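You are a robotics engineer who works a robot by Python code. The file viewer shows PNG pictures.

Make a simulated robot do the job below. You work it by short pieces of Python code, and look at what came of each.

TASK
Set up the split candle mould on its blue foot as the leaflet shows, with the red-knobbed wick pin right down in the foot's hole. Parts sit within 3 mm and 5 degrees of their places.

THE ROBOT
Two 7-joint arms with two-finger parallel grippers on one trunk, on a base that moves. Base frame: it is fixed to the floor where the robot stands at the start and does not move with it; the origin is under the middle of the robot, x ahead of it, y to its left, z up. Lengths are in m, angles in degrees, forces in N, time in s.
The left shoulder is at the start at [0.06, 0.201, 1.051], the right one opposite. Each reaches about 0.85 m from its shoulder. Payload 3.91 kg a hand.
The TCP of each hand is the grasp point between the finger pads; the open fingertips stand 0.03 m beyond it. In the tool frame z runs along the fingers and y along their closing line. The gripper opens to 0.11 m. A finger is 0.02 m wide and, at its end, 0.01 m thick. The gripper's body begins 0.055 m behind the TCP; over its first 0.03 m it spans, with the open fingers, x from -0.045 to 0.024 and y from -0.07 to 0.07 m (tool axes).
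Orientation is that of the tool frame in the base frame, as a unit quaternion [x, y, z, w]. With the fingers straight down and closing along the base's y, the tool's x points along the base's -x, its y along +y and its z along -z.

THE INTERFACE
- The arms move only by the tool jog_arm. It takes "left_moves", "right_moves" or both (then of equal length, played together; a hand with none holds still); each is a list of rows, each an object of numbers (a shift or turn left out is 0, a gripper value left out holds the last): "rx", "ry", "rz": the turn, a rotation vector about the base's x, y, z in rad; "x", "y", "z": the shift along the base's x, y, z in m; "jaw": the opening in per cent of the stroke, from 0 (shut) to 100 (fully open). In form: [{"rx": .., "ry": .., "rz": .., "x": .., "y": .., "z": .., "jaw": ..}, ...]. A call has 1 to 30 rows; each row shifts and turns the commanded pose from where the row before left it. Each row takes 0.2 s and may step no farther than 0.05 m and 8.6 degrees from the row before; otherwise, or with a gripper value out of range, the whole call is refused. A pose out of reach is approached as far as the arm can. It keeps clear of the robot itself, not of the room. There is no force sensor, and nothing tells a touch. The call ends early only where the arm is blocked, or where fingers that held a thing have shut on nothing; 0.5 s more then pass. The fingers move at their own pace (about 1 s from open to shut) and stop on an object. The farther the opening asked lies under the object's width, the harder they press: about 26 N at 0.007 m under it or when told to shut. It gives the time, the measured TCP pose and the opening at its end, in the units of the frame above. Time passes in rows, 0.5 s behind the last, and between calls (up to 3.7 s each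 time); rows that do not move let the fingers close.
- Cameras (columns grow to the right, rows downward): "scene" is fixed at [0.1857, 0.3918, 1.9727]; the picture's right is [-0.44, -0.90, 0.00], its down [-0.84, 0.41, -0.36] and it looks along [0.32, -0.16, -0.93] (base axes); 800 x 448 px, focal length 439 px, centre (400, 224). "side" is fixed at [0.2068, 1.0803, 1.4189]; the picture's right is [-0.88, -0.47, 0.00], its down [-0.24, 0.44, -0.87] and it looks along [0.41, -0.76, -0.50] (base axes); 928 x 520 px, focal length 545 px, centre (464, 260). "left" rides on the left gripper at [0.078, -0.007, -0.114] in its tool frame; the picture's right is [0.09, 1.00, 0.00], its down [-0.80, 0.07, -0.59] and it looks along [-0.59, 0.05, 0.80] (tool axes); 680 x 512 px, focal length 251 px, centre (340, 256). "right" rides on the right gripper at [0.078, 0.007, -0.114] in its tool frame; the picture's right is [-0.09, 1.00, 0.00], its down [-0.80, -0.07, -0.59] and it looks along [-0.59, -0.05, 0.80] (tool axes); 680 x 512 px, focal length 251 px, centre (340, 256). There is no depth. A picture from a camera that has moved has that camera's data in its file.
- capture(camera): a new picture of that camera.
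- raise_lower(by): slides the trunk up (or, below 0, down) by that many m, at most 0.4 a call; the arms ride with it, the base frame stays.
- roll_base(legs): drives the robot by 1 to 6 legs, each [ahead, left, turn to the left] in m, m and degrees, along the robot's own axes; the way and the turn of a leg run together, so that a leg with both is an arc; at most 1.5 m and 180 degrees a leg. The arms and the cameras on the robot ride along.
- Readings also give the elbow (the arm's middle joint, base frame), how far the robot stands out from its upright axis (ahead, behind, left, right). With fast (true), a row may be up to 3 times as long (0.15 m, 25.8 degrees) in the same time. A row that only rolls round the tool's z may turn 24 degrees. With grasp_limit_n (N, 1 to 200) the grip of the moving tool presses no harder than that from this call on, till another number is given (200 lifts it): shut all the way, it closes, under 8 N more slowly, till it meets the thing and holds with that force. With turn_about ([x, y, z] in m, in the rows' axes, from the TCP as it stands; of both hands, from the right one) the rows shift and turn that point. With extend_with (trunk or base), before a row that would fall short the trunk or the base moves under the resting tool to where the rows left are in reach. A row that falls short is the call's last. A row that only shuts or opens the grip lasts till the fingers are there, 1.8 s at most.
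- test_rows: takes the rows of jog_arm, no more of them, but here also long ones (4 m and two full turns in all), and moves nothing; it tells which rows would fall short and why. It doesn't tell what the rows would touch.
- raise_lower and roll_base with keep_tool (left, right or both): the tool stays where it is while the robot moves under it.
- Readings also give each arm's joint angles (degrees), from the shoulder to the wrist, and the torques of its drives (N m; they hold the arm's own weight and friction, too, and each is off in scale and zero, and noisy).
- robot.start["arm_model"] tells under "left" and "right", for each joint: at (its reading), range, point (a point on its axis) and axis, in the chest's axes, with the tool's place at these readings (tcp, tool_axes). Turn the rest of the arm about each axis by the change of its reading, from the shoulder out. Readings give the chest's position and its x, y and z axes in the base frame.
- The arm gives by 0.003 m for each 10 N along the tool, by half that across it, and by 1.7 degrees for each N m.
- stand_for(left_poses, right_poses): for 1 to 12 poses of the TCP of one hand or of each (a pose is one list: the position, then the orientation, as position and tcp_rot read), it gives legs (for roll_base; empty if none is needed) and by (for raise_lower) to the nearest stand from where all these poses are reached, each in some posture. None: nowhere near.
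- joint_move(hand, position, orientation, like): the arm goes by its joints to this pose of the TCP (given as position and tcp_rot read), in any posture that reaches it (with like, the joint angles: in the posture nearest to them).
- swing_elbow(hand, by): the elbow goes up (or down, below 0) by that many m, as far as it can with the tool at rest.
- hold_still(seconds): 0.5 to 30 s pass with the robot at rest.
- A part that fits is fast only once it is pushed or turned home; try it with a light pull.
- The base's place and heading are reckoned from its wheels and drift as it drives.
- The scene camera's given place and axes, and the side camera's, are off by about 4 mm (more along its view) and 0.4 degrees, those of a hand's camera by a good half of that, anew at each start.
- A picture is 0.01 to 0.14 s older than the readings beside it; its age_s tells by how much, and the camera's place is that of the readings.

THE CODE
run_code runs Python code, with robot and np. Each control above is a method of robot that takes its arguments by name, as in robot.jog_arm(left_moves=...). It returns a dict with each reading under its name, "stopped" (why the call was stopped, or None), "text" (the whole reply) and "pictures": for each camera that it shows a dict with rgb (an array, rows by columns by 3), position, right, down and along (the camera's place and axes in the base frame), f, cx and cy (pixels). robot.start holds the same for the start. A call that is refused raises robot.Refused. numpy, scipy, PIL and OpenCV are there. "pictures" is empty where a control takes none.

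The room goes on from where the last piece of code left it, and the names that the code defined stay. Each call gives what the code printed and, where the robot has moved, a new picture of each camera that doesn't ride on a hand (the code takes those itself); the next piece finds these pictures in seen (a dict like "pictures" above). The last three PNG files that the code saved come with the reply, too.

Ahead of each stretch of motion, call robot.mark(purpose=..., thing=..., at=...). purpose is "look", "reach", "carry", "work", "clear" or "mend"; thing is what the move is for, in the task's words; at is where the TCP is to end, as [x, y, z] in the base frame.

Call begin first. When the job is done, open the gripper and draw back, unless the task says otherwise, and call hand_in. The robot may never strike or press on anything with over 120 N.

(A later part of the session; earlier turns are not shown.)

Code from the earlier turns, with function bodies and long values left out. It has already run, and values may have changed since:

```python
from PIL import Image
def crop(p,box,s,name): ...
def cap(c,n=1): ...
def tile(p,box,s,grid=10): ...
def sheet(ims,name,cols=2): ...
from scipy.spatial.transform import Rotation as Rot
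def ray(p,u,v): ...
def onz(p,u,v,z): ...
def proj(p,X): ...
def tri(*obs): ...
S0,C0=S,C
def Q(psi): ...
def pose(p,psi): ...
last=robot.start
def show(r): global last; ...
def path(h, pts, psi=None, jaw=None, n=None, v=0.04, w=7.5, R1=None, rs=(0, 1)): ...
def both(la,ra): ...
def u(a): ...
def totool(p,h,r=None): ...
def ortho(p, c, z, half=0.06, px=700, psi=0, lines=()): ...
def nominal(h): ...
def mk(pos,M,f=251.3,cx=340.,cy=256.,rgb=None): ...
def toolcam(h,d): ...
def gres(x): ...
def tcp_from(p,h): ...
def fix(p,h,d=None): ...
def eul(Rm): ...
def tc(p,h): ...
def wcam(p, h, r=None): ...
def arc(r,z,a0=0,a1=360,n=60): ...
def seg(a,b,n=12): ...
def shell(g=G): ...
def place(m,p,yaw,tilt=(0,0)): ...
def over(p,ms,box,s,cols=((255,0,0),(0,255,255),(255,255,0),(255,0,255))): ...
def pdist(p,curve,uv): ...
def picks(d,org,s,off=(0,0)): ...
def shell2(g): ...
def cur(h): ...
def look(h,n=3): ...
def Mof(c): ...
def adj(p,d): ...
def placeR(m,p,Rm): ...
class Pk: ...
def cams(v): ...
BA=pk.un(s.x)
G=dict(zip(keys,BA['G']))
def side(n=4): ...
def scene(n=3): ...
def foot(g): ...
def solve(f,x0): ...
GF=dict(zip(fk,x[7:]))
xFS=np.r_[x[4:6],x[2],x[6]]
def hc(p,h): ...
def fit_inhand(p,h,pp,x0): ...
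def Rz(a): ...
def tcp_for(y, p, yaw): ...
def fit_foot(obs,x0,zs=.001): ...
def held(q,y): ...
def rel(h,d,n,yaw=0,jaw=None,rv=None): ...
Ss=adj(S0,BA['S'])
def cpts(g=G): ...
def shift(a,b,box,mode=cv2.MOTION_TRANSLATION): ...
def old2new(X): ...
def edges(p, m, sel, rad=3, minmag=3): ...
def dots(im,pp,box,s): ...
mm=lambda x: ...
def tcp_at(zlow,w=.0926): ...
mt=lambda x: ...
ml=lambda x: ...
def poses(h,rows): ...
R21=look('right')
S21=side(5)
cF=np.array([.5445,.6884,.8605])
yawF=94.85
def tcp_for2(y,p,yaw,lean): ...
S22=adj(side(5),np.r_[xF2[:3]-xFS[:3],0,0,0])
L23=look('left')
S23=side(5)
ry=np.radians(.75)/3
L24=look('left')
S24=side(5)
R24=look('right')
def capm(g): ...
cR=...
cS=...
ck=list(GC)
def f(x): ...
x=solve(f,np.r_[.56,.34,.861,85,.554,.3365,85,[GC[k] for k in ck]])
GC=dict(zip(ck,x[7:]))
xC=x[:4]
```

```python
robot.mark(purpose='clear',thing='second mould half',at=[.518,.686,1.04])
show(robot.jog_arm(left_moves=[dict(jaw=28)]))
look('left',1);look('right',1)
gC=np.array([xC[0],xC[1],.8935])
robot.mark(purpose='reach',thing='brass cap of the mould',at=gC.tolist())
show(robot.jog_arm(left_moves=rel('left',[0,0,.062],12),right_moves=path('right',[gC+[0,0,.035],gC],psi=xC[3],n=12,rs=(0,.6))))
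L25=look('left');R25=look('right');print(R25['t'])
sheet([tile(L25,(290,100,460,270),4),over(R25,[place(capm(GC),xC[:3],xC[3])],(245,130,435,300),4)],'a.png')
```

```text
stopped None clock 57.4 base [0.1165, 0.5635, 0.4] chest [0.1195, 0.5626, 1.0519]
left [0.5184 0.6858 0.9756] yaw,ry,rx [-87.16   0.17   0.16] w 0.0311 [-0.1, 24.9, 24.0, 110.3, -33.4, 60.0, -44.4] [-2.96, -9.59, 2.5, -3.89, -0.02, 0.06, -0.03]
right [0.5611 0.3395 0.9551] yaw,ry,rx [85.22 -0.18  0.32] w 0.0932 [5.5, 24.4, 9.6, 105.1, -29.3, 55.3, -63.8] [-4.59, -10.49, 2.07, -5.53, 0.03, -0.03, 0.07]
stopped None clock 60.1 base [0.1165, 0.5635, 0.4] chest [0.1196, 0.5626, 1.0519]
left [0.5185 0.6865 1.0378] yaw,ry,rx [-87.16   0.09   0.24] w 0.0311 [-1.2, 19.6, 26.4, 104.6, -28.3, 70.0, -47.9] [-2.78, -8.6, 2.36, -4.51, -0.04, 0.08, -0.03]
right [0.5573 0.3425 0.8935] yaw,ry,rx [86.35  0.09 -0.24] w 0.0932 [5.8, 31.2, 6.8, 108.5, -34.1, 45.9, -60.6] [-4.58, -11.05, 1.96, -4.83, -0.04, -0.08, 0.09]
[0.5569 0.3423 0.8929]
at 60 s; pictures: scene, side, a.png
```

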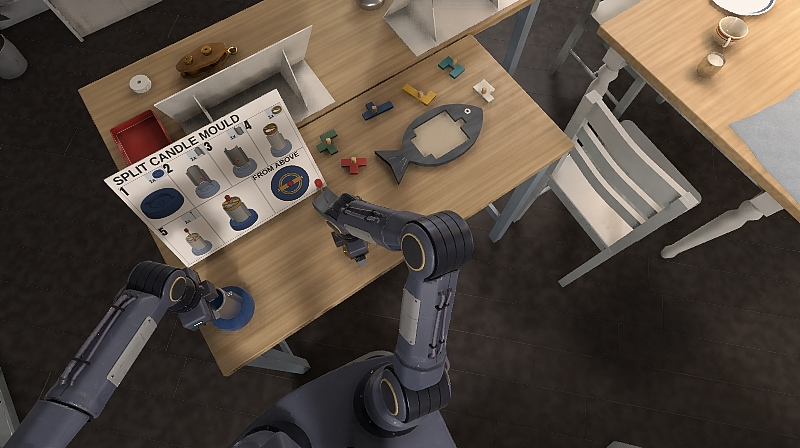

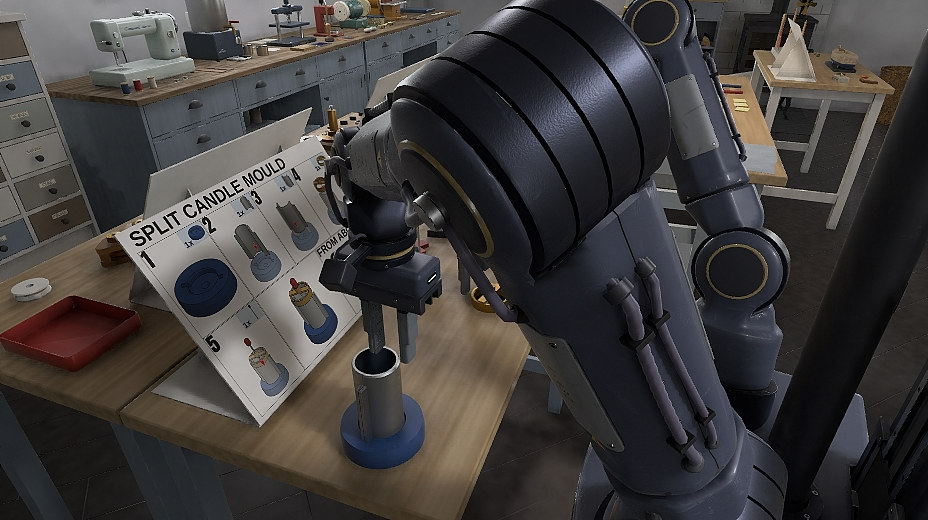

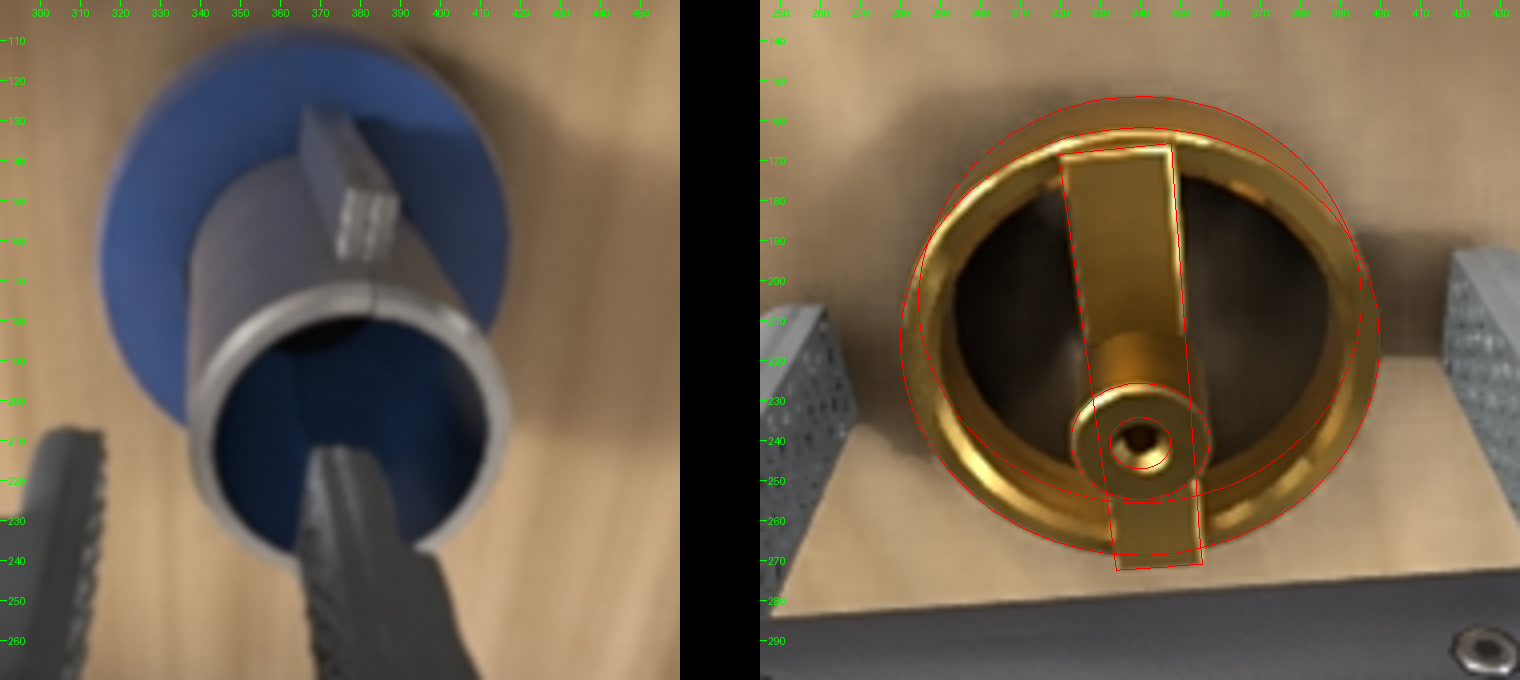

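```python
show(robot.jog_arm(right_moves=[dict(jaw=52)]))
R26=look('right');look('left',1)
assert .064<last['right_width']<.072
cM=np.array([.5442,.688,.8785])
pr=cur('right')[0];pl=cur('left')[0]
robot.mark(purpose='carry',thing='brass cap of the mould',at=[.5442,.688,1.005])
lr=path('left',[pl+[0,0,.06],[.52,.88,1.11]],psi=0,n=17)
rr=path('right',[pr+[-.003,0,.13],[.545,.55,1.075],[cM[0],cM[1],1.085],[cM[0],cM[1],1.037]],psi=yawF,n=20)
lr+=[dict(x=0.)]*3
print(robot.test_rows(left_moves=lr,right_moves=rr)['text'])
show(robot.jog_arm(left_moves=lr,right_moves=rr))
L27=look('left');R27=look('right');S27=side(5);print(R27['t'],eul(R27['R']))
Image.fromarray(np.hstack([L27['rgb'],R27['rgb']])).save('a.png')
tile(R27,(265,95,415,280),7).save('b.png')
```

```text
stopped None clock 61.0 base [0.1165, 0.5635, 0.4] chest [0.1195, 0.5626, 1.0519]
left [0.5184 0.6866 1.0375] yaw,ry,rx [-87.16   0.17   0.16] w 0.0311 [-1.2, 19.6, 26.4, 104.6, -28.4, 70.0, -47.9] [-2.72, -8.61, 2.31, -4.58, -0.06, 0.06, -0.02]
right [0.5572 0.3428 0.8937] yaw,ry,rx [86.35  0.25 -0.24] w 0.0684 [5.8, 31.2, 6.8, 108.4, -34.1, 46.0, -60.6] [-4.7, -11.59, 2.14, -4.94, 0.02, -0.06, 0.1]
every row is in reach
stopped None clock 66.0 base [0.1165, 0.5635, 0.4] chest [0.1206, 0.5631, 1.0508]
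left [0.5186 0.8772 1.1102] yaw,ry,rx [-0.23  0.23  0.34] w 0.0311 [9.5, 5.9, 8.1, 93.2, -21.5, 81.3, 1.5] [-2.13, -8.09, 2.05, -5.05, -0.03, 0.07, -0.02]
right [0.5461 0.6868 1.035 ] yaw,ry,rx [95.03  0.   -0.  ] w 0.0684 [-33.2, 49.6, 21.2, 72.6, -29.5, 78.1, -34.2] [-5.1, -15.73, 2.71, -7.02, 0.07, -0.06, 0.02]
[0.5456 0.6873 1.0349] [94.9644 -0.0008  0.    ]
at 66 s; pictures: scene, side, a.png, b.png
```

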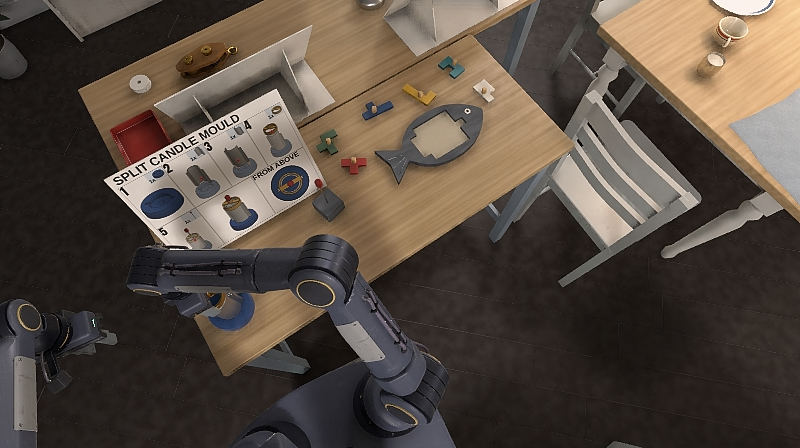

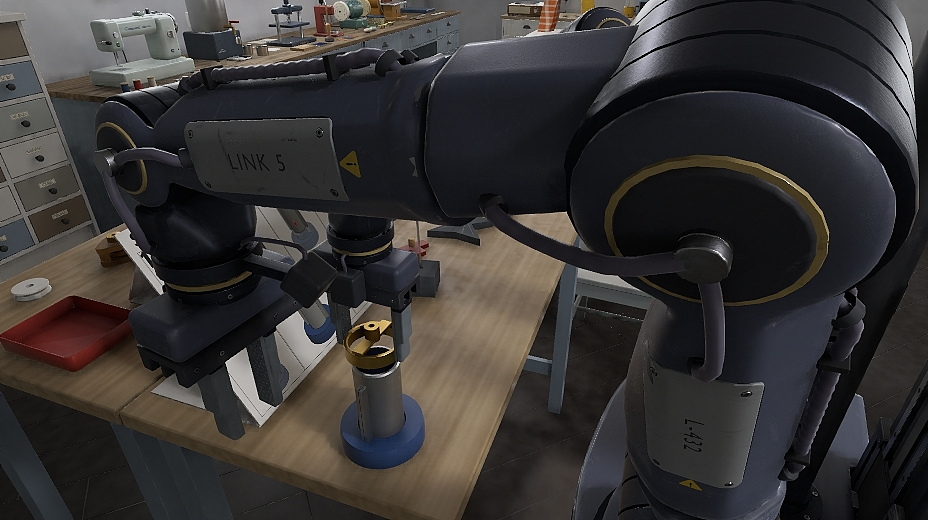

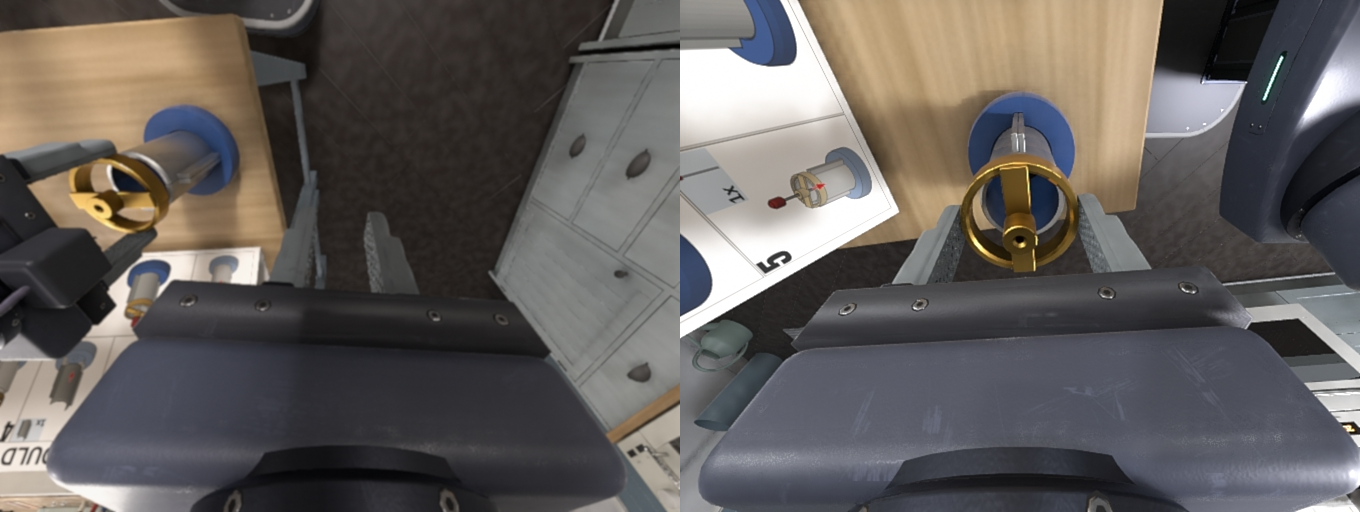

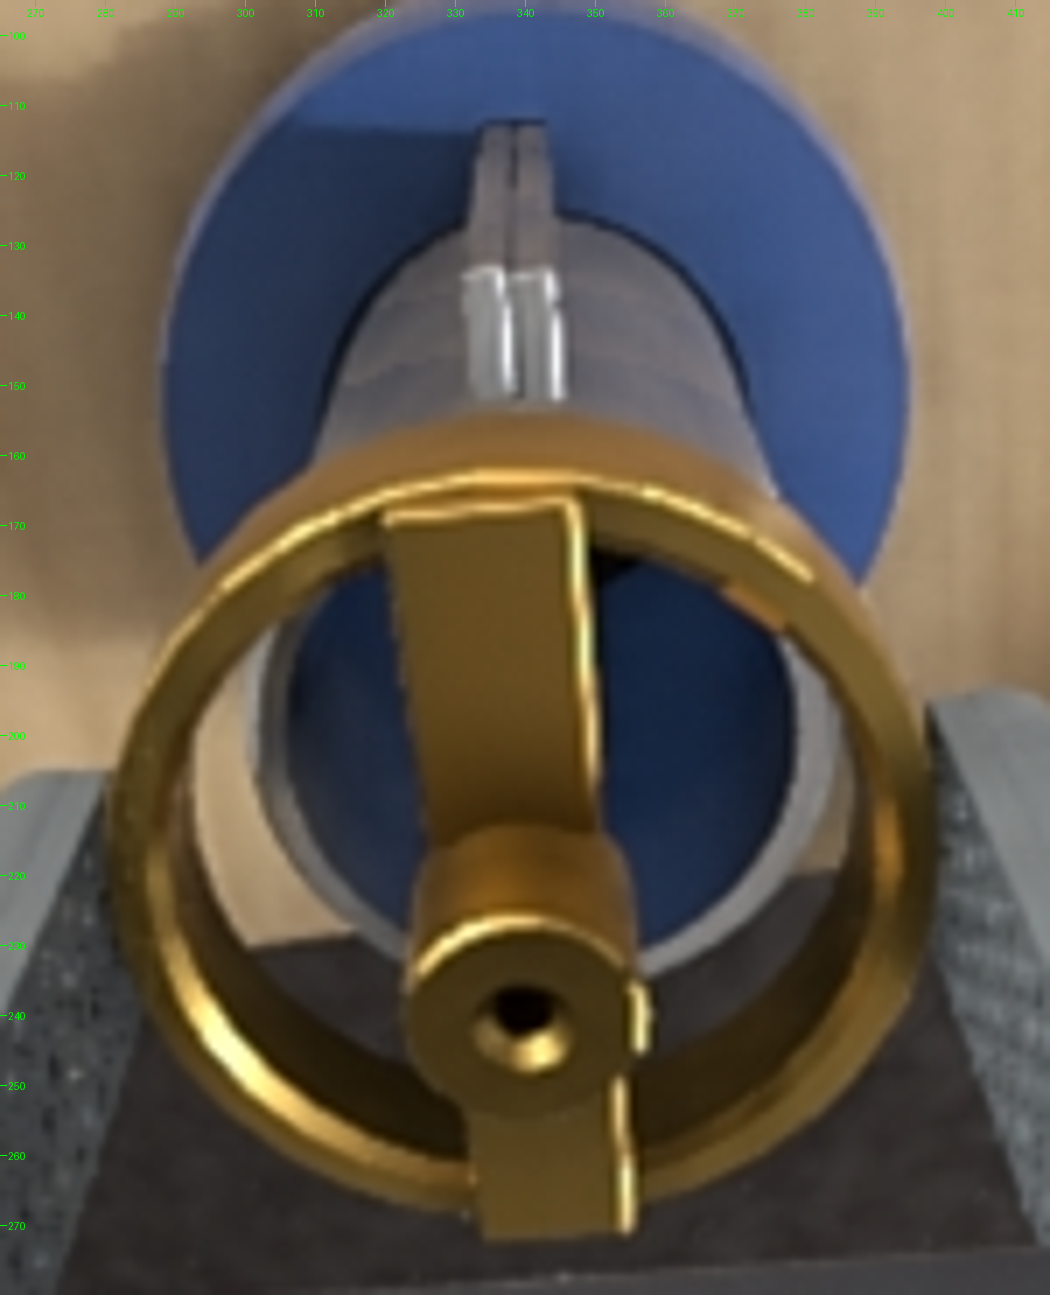

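```python
def mould(g=G):
    Ro,Ri,H,F,t,Hf=[g[k] for k in('Ro','Ri','H','F','t','Hf')];z=.0178
    m=foot(GF);m.update(ti=arc(Ri,H+z,n=90),toc=arc(Ro,H+z-.0015,n=90))
    for s,n in((-1,'n'),(1,'f')):
        m['fe'+n]=seg([s*F,-t,Hf+z],[s*F,t,Hf+z])
        for q,k in((-1,'m'),(1,'p')): m['f'+k+n]=seg([s*Ro,q*t,Hf+z],[s*F,q*t,Hf+z])
    for k in('hole','floor'): del m[k]
    return m
o_=((265,95),7)
mR=picks(dict(ti=[(288,715),(305,625),(310,815),(380,905),(797,730),(780,645),(770,830),(690,920)],toc=[(245,715),(838,740)],fen=[(485,266),(535,272)],fmn=[(462,285),(470,395)],fpn=[(556,280),(567,395)],top=[(330,75),(200,230),(163,400),(190,545),(750,70),(865,220),(908,390),(875,555)],nen=[(515,120)]),*o_)
cR2=picks(dict(bot=[(520,407),(400,428),(660,428),(760,490)],top=[(520,468),(300,522),(170,640),(107,830),(150,1020),(280,1150),(420,1208),(700,1188),(850,1080),(925,940),(935,800),(880,650),(740,522)],ben=[(400,510),(560,497)],bef=[(500,1241),(620,1236)],bm=[(385,540),(425,830),(480,1220)],bp=[(585,530),(603,800),(637,1220)],hub=[(520,914),(405,1015),(520,1117),(637,1010)],mouth=[(473,1022),(571,1020),(523,1072)]),*o_)
xM=solve(lambda x: np.r_[[pdist(R27,place(mould(),x[:3],x[3])[k],uv)/.5 for k,uv in mR],(x[2]-.8606)/.001],np.r_[cF,yawF])
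xC2=solve(lambda x: np.r_[[pdist(R27,place(capm(GC),x[:3],x[3],x[4:])[k],uv)/.5 for k,uv in cR2],x[4:]/.3],np.r_[.545,.687,1.003,yawF,0,0])
print('cap - mould',xC2[:4]-xM, 'cap-tcp',xC2[:3]-R27['t'])
ms=[place(capm(GC),xC2[:3],xC2[3],xC2[4:]),place(mould(),xM[:3],xM[3])]
Sa=adj(S27,np.r_[xM[:3]-xFS[:3],0,0,0])
sheet([over(Sa,ms,(330,310,430,470),5.5),over(L27,ms,(60,95,245,245),5)],'a.png')
```

```text
fit [ 0.5439  0.6868  0.8601 94.3789] chi2 56.2 26
 sd [0.0001 0.0002 0.0004 0.3316]
fit [ 0.5456  0.6865  1.0033 94.9541 -0.0195 -0.1086] chi2 36.7 36
 sd [0.0001 0.0002 0.0003 0.2486 0.2212 0.2122]
cap - mould [ 0.0017 -0.0003  0.1432  0.5753] cap-tcp [ 0.     -0.0009 -0.0315]
at 66 s; pictures: a.png
```

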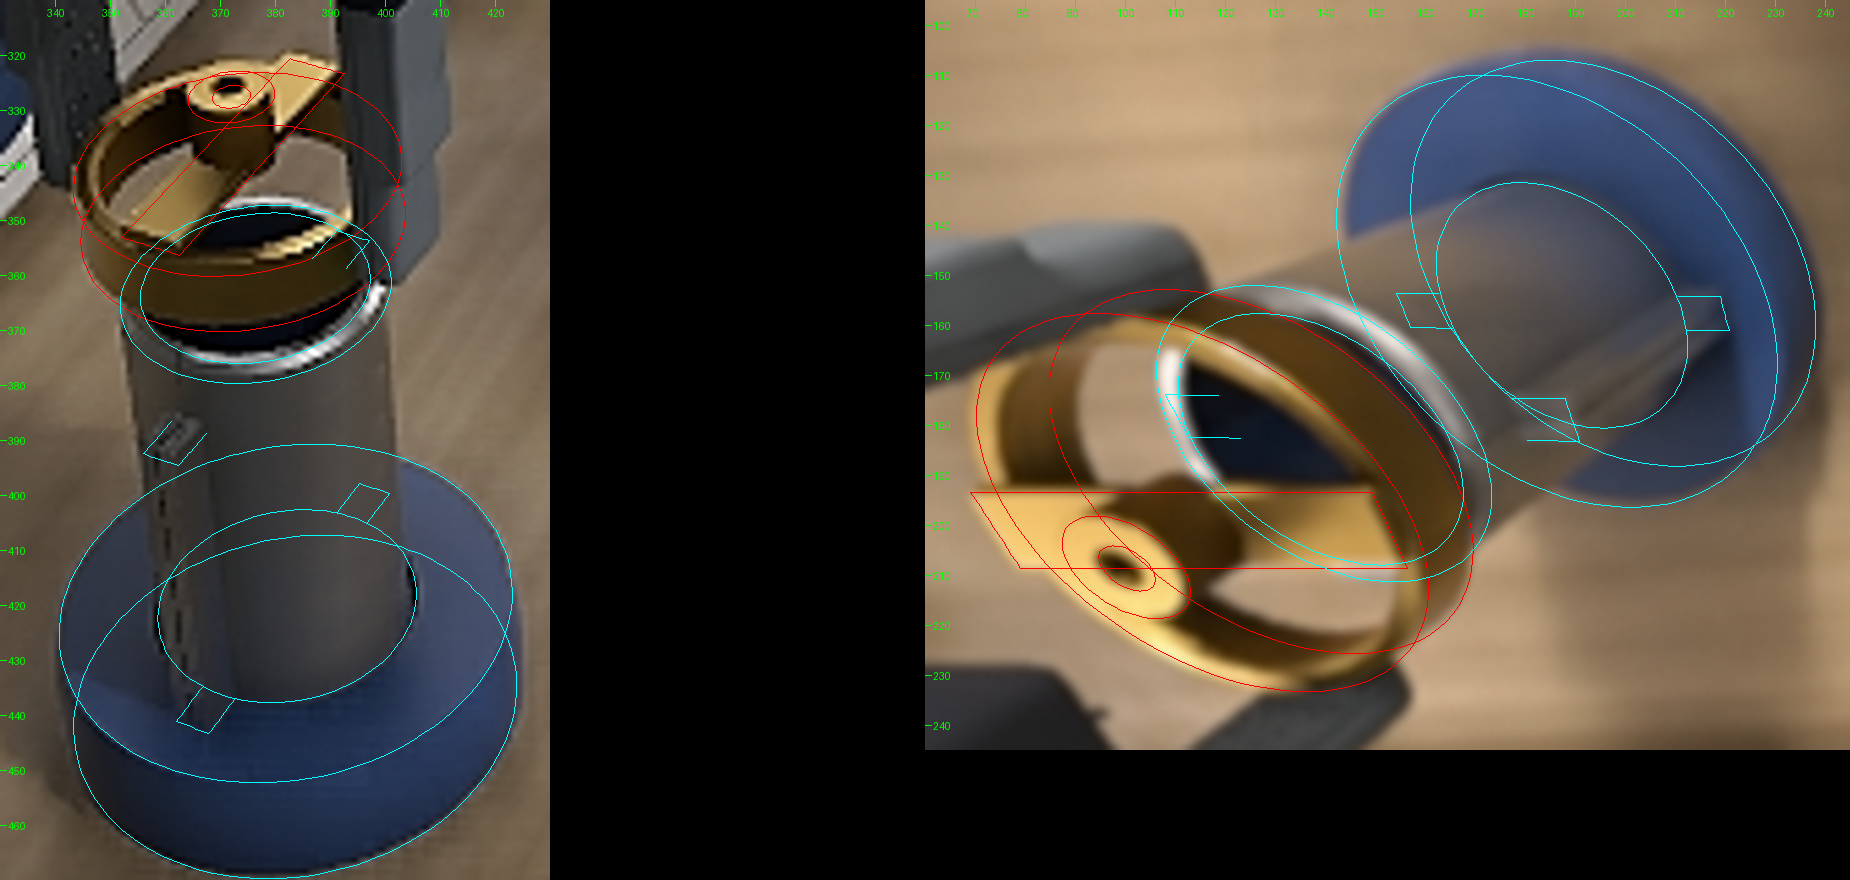

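```python
pr=cur('right')[0];d=np.array([-.0017,.0003,0])
show(robot.jog_arm(right_moves=path('right',[pr+d+[0,0,-.006],pr+d+[0,0,-.012],pr+d+[0,0,-.021]],n=9)))
L28=look('left');R28=look('right');S28=side(5);print(R28['t'],eul(R28['R']))
sheet([tile(S28,(330,320,430,470),5),tile(R28,(265,115,415,280),4.5)],'a.png')
```

```text
stopped None clock 68.0 base [0.1165, 0.5635, 0.4] chest [0.1207, 0.5632, 1.0508]
left [0.5186 0.8774 1.1102] yaw,ry,rx [-0.23  0.23  0.34] w 0.0311 [9.5, 5.9, 8.1, 93.2, -21.5, 81.3, 1.5] [-2.23, -7.77, 1.95, -5.05, -0.04, 0.08, 0.01]
right [0.5424 0.687  1.0154] yaw,ry,rx [95.03  0.   -0.  ] w 0.0684 [-32.8, 50.2, 20.7, 75.3, -30.1, 74.9, -33.3] [-4.79, -15.82, 2.44, -6.87, -0.07, 0.2, 0.09]
[0.5426 0.687  1.015 ] [94.9939  0.0019  0.0516]
at 68 s; pictures: scene, side, a.png
```

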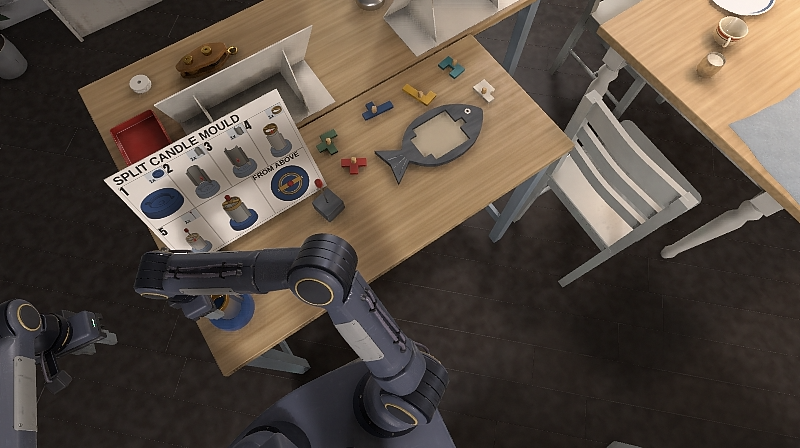

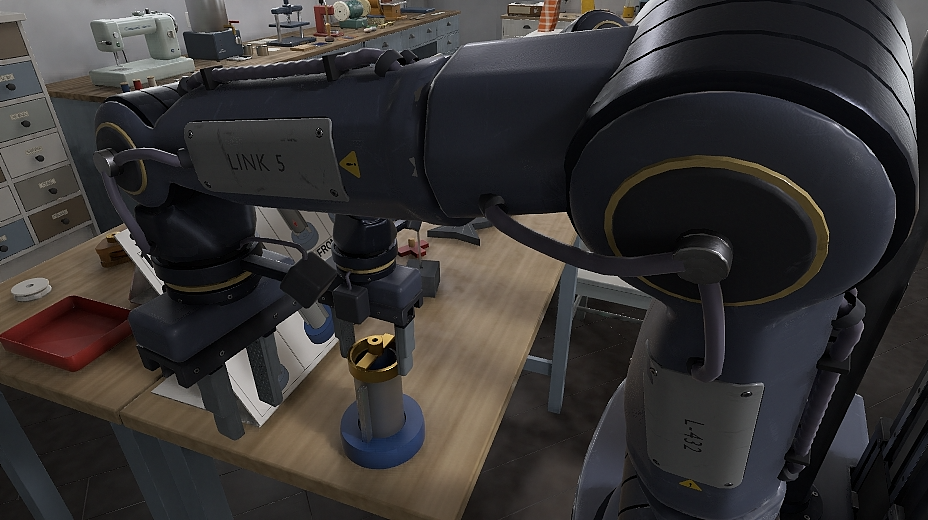

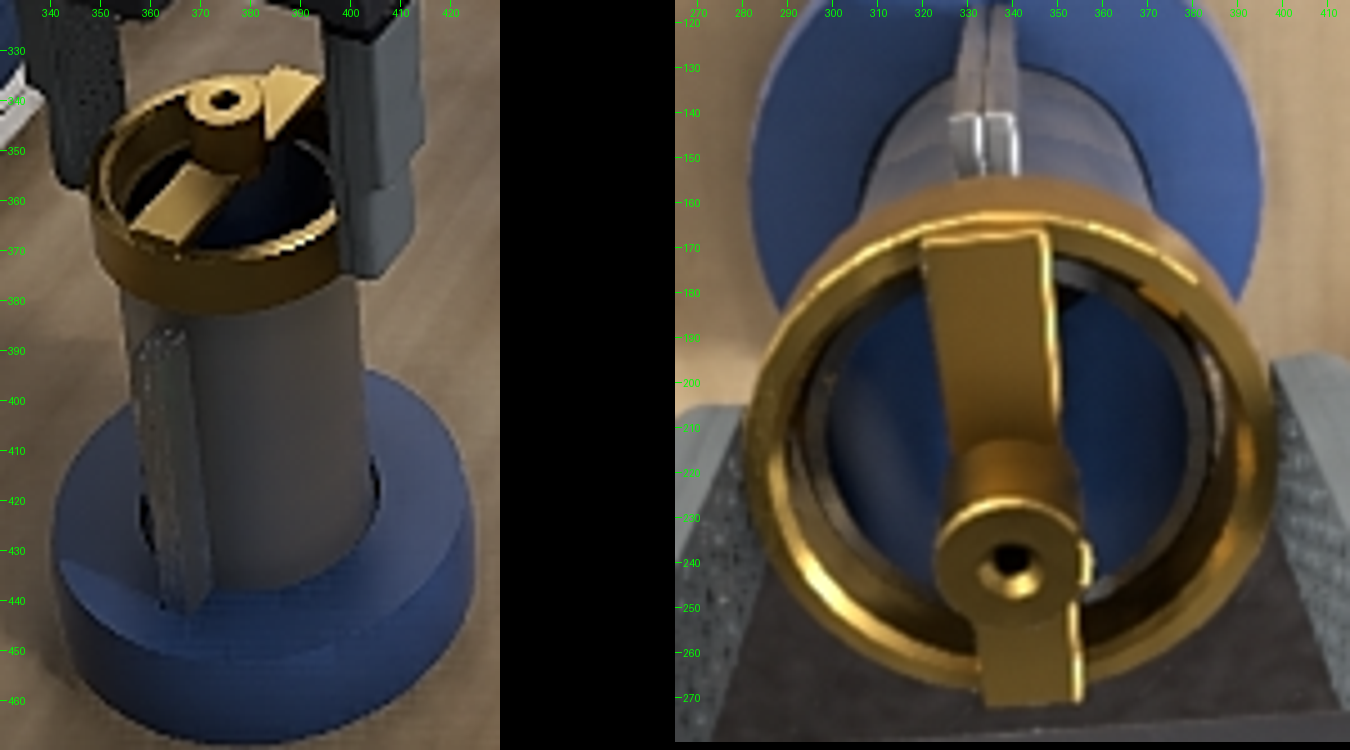

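```python
show(robot.jog_arm(right_moves=[dict(x=.0003,z=-.0015),dict(x=.0002,z=-.003),dict(z=-.003),dict(z=-.003),dict(z=-.002),dict(z=-.001)]))
L29=look('left');R29=look('right');S29=side(5);print(R29['t'],eul(R29['R']))
sheet([tile(S29,(330,320,430,470),5),tile(R29,(265,115,415,280),3.5),tile(L29,(85,95,245,245),3.3)],'a.png',cols=3)
```

```text
stopped None clock 69.3 base [0.1165, 0.5635, 0.4] chest [0.1203, 0.5632, 1.051]
left [0.5183 0.8774 1.1103] yaw,ry,rx [-0.23  0.23  0.34] w 0.0311 [9.5, 5.9, 8.1, 93.2, -21.5, 81.2, 1.4] [-2.14, -7.4, 1.87, -5.18, -0.05, 0.0, 0.01]
right [0.5431 0.687  1.0054] yaw,ry,rx [95.03 -0.15  0.17] w 0.0684 [-32.6, 51.1, 20.4, 75.8, -30.5, 73.5, -33.2] [-4.33, -12.52, 1.74, -5.83, -0.27, 0.2, 0.09]
[0.5435 0.688  1.0051] [95.0061 -0.1067  0.1052]
at 69 s; pictures: scene, side, a.png
```

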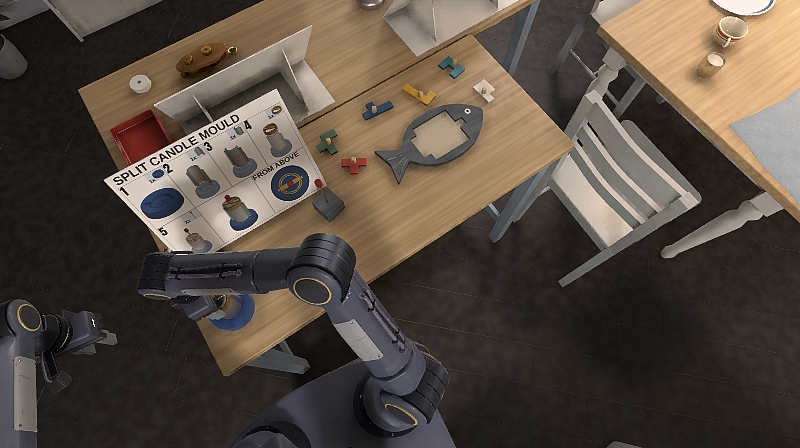

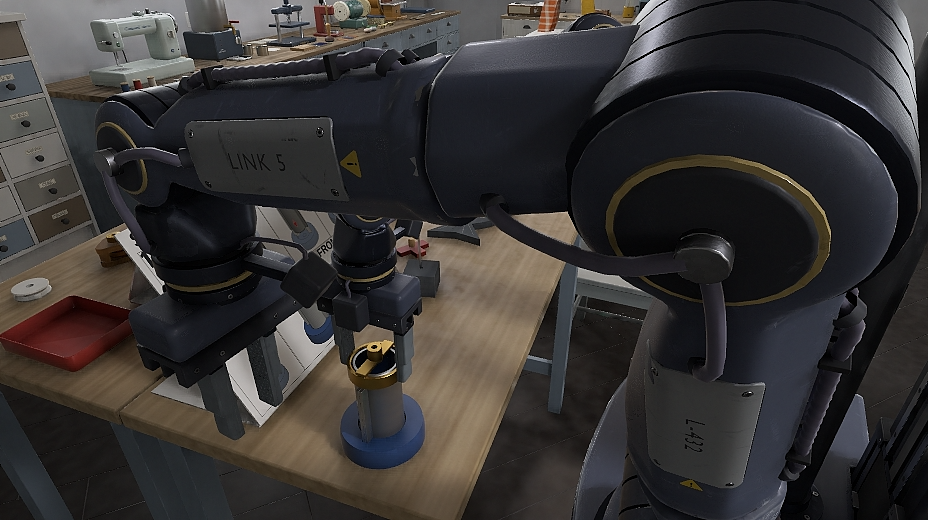

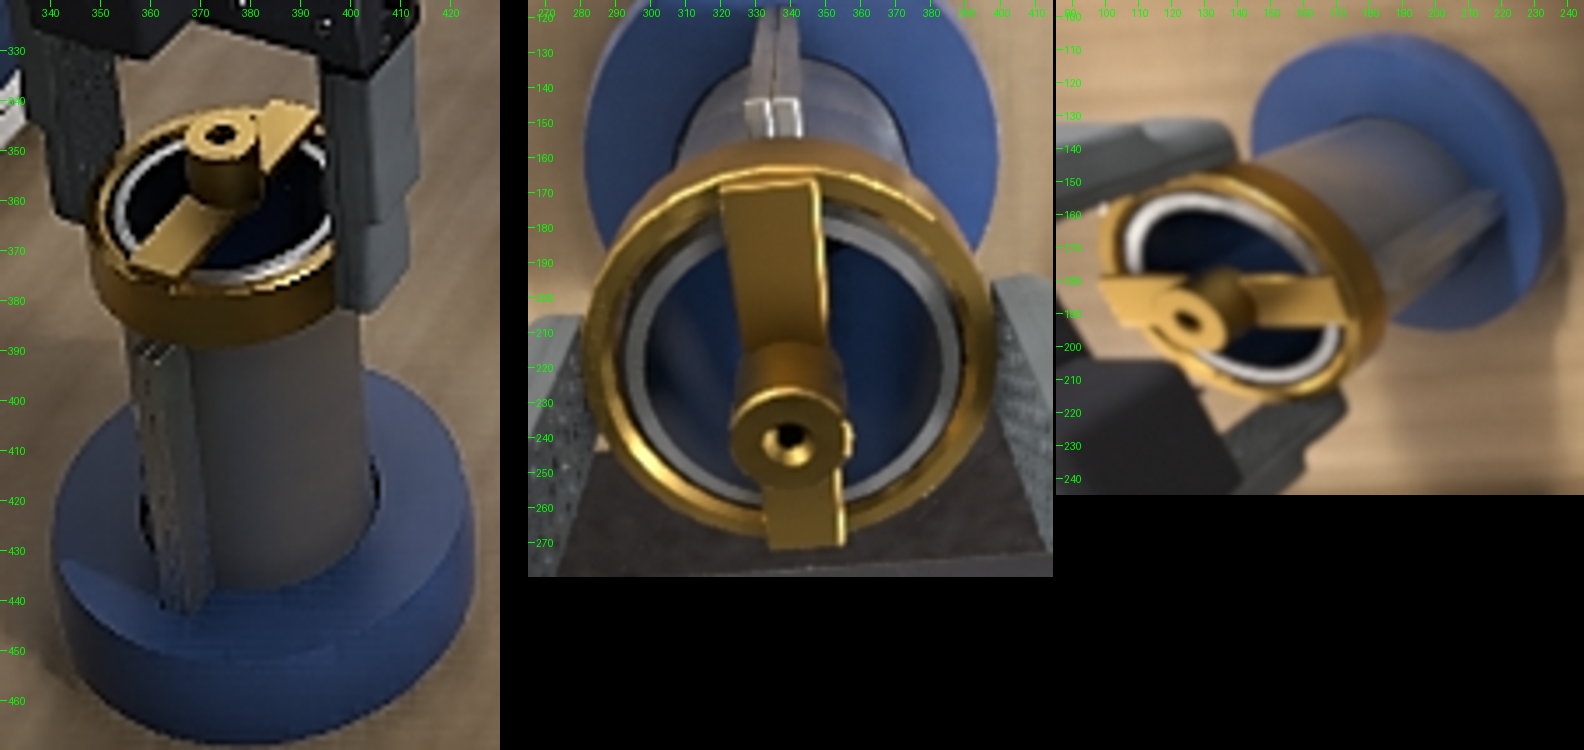

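```python
Cc=adj(C0,BA['C'])
kt=tri((Ss,416.3,207.3),(Cc,317.8,182))[0];bh=tri((Ss,421.2,267.3),(Cc,327.5,202.3))[0];print(kt,bh,old2new(kt),old2new(bh),onz(R21,183,251.5,bh[2]))
robot.mark(purpose='clear',thing='brass cap of the mould',at=[.5435,.6875,1.05])
show(robot.jog_arm(right_moves=[dict(jaw=88)]))
pr=cur('right')[0];kn=old2new(kt);hp=np.array([kn[0]-.001,kn[1]+.001,1.088])
robot.mark(purpose='reach',thing='red-knobbed wick pin',at=[float(hp[0]),float(hp[1]),1.04])
rows=path('right',[pr+[0,0,.10],[.57,.58,1.125],[hp[0],hp[1]+.02,1.125],hp],psi=0,n=21,rs=(.15,.9))
for r_ in rows[9:]: r_['jaw']=46
print(robot.test_rows(right_moves=rows)['text'],np.array([p for p,_ in poses('right',rows)])[:8])
show(robot.jog_arm(right_moves=rows))
R30=look('right');L30=look('left');S30=side(4);print(R30['t'],eul(R30['R']))
sheet([tile(R30,(290,105,390,225),7),tile(S30,(330,320,430,470),5.6)],'a.png')
```

```text
[0.689  0.3588 1.0281] [0.6873 0.3546 0.9058] [0.6953 0.3631 1.0281] [0.6936 0.3588 0.9059] [0.6904 0.3596 0.9058]
stopped None clock 70.1 base [0.1165, 0.5635, 0.4] chest [0.1205, 0.5631, 1.0508]
left [0.5185 0.8773 1.1103] yaw,ry,rx [-0.23  0.23  0.34] w 0.0311 [9.5, 5.9, 8.1, 93.1, -21.5, 81.3, 1.4] [-2.08, -8.04, 1.93, -4.89, -0.02, 0.02, -0.02]
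right [0.5442 0.6877 1.0022] yaw,ry,rx [94.94  0.   -0.  ] w 0.0965 [-32.6, 51.3, 20.3, 76.0, -30.5, 73.2, -33.1] [-5.24, -14.88, 2.61, -6.35, 0.06, -0.02, 0.08]
every row is in reach [[0.5442 0.6877 1.0049]
 [0.5442 0.6875 1.0131]
 [0.5444 0.6868 1.0267]
 [0.545  0.6845 1.0455]
 [0.5464 0.6787 1.0692]
 [0.5495 0.6654 1.0942]
 [0.5549 0.6432 1.1108]
 [0.5622 0.6164 1.1168]]
stopped None clock 75.2 base [0.1165, 0.5635, 0.4] chest [0.1208, 0.5618, 1.0506]
left [0.52   0.8784 1.1106] yaw,ry,rx [-0.23  0.23  0.34] w 0.0311 [9.5, 5.9, 8.1, 93.2, -21.5, 81.3, 1.4] [-2.17, -7.68, 1.88, -5.07, -0.02, 0.06, -0.01]
right [0.694  0.3636 1.0877] yaw,ry,rx [ 0.23  0.11 -0.  ] w 0.0503 [-10.5, 38.3, -2.6, 58.6, -18.3, 86.4, 10.2] [-6.12, -13.42, 1.71, -7.62, 0.07, 0.1, 0.12]
[0.6933 0.3637 1.0874] [ 0.1764  0.1349 -0.028 ]
at 75 s; pictures: scene, side, a.png
```

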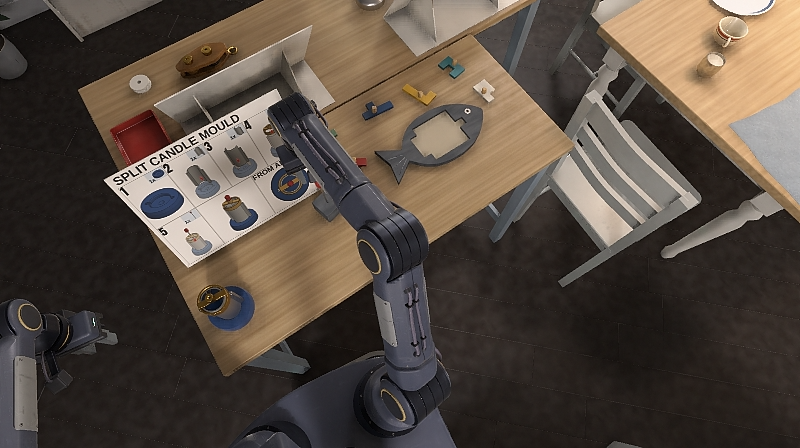

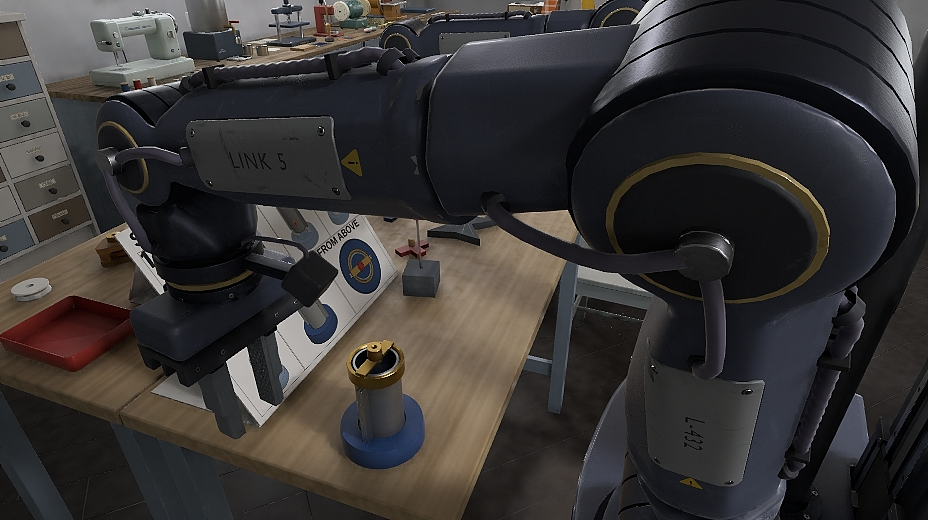

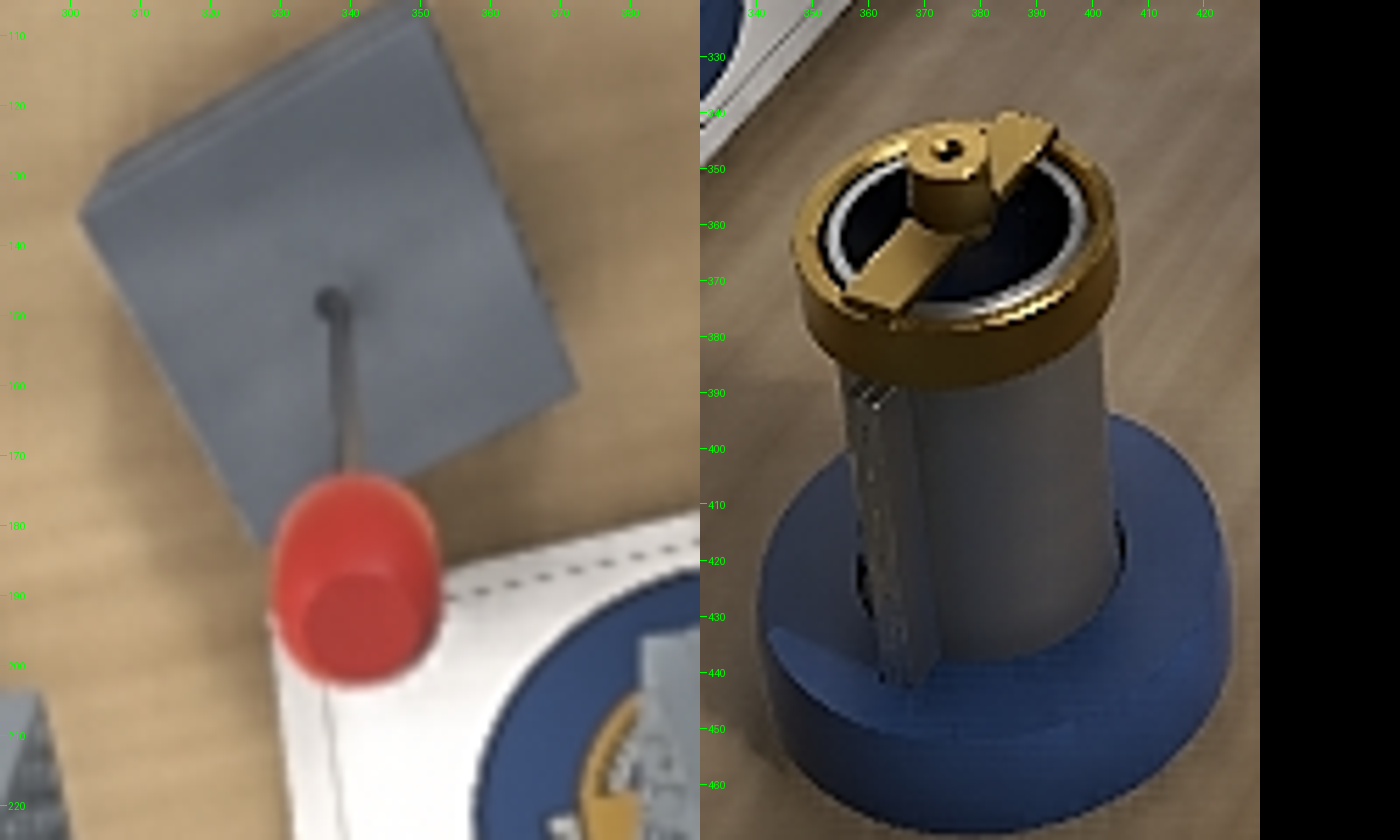

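```python
print(onz(R30,341.7,194,1.028),onz(R30,337.3,148.3,.9058),tri((R30,337.3,148.3),(R21,183,251.5)))
a,b=proj(L30,[.692,.362,.97]).astype(int);print(a,b)
sheet([tile(R21,(5,235,205,455),4.5),tile(S0,(395,198,445,278),12)],'a.png')
```

```text
[0.6925 0.365  1.028 ] [0.69   0.3608 0.9058] (array([0.6906, 0.3604, 0.9051]), [0.0006, 0.0006])
-70 269
at 75 s; pictures: a.png
```

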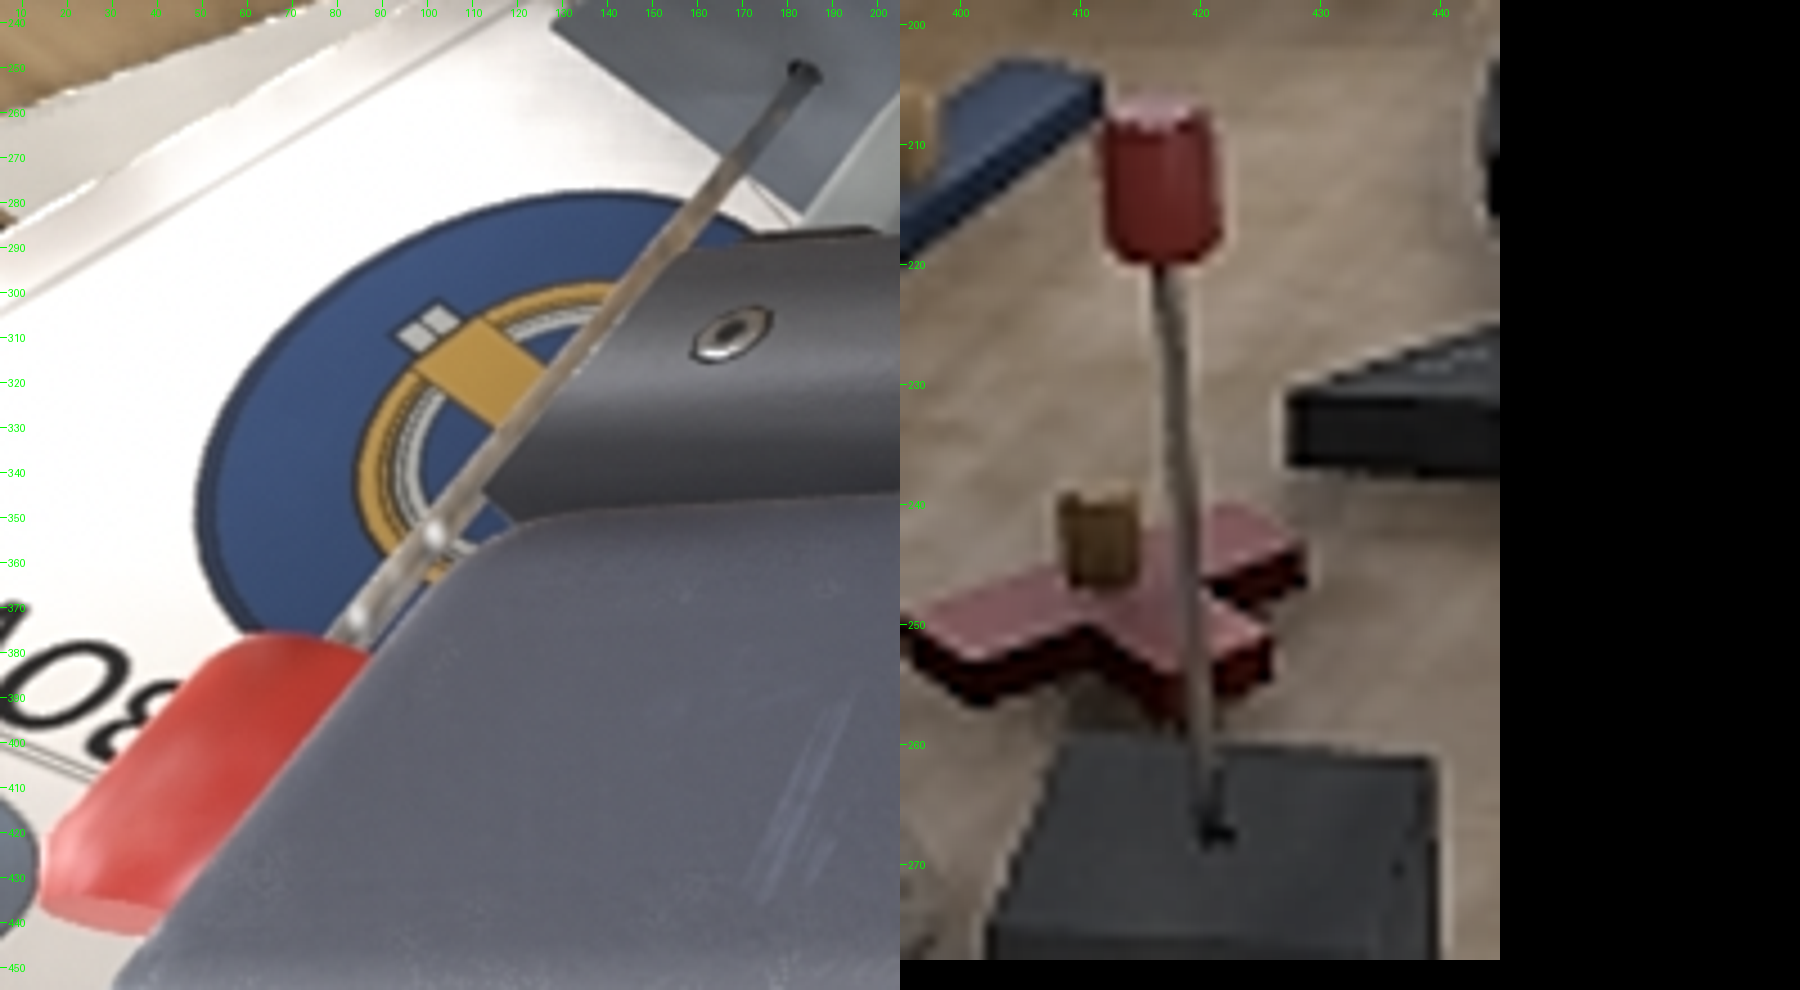

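```python
ax=np.array([.015,.031,1]);ax/=np.linalg.norm(ax)
Rp=Rot.from_rotvec(np.cross([0,0,1],ax))*Q(0);gP=np.array([.6926,.3652,1.037])
robot.mark(purpose='reach',thing='red-knobbed wick pin',at=gP.tolist())
show(robot.jog_arm(right_moves=path('right',[gP+ax*.03,gP],R1=Rp,n=8,rs=(0,.6))))
R31=look('right');print(R31['t'],eul(R31['R']))
tile(R31,(280,115,400,275),6).save('a.png')
print(proj(tc(R31,'right'),[[0,0,.009],[0,0,.1315]]))
```

```text
stopped None clock 77.1 base [0.1165, 0.5635, 0.4] chest [0.1208, 0.5618, 1.0506]
left [0.52   0.8784 1.1106] yaw,ry,rx [-0.23  0.23  0.34] w 0.0311 [9.5, 5.9, 8.1, 93.2, -21.5, 81.3, 1.4] [-2.14, -7.76, 1.91, -5.13, -0.04, 0.06, -0.02]
right [0.6944 0.3626 1.038 ] yaw,ry,rx [ 0.01  0.69 -1.83] w 0.0503 [-9.9, 40.1, -3.6, 64.8, -19.6, 79.3, 11.8] [-5.84, -14.04, 1.59, -7.47, 0.08, 0.01, 0.03]
[0.6932 0.363  1.0377] [ 0.0461  0.6459 -1.7945]
[[339.7639 231.1505]
 [339.9594 164.4532]]
at 77 s; pictures: scene, side, a.png
```

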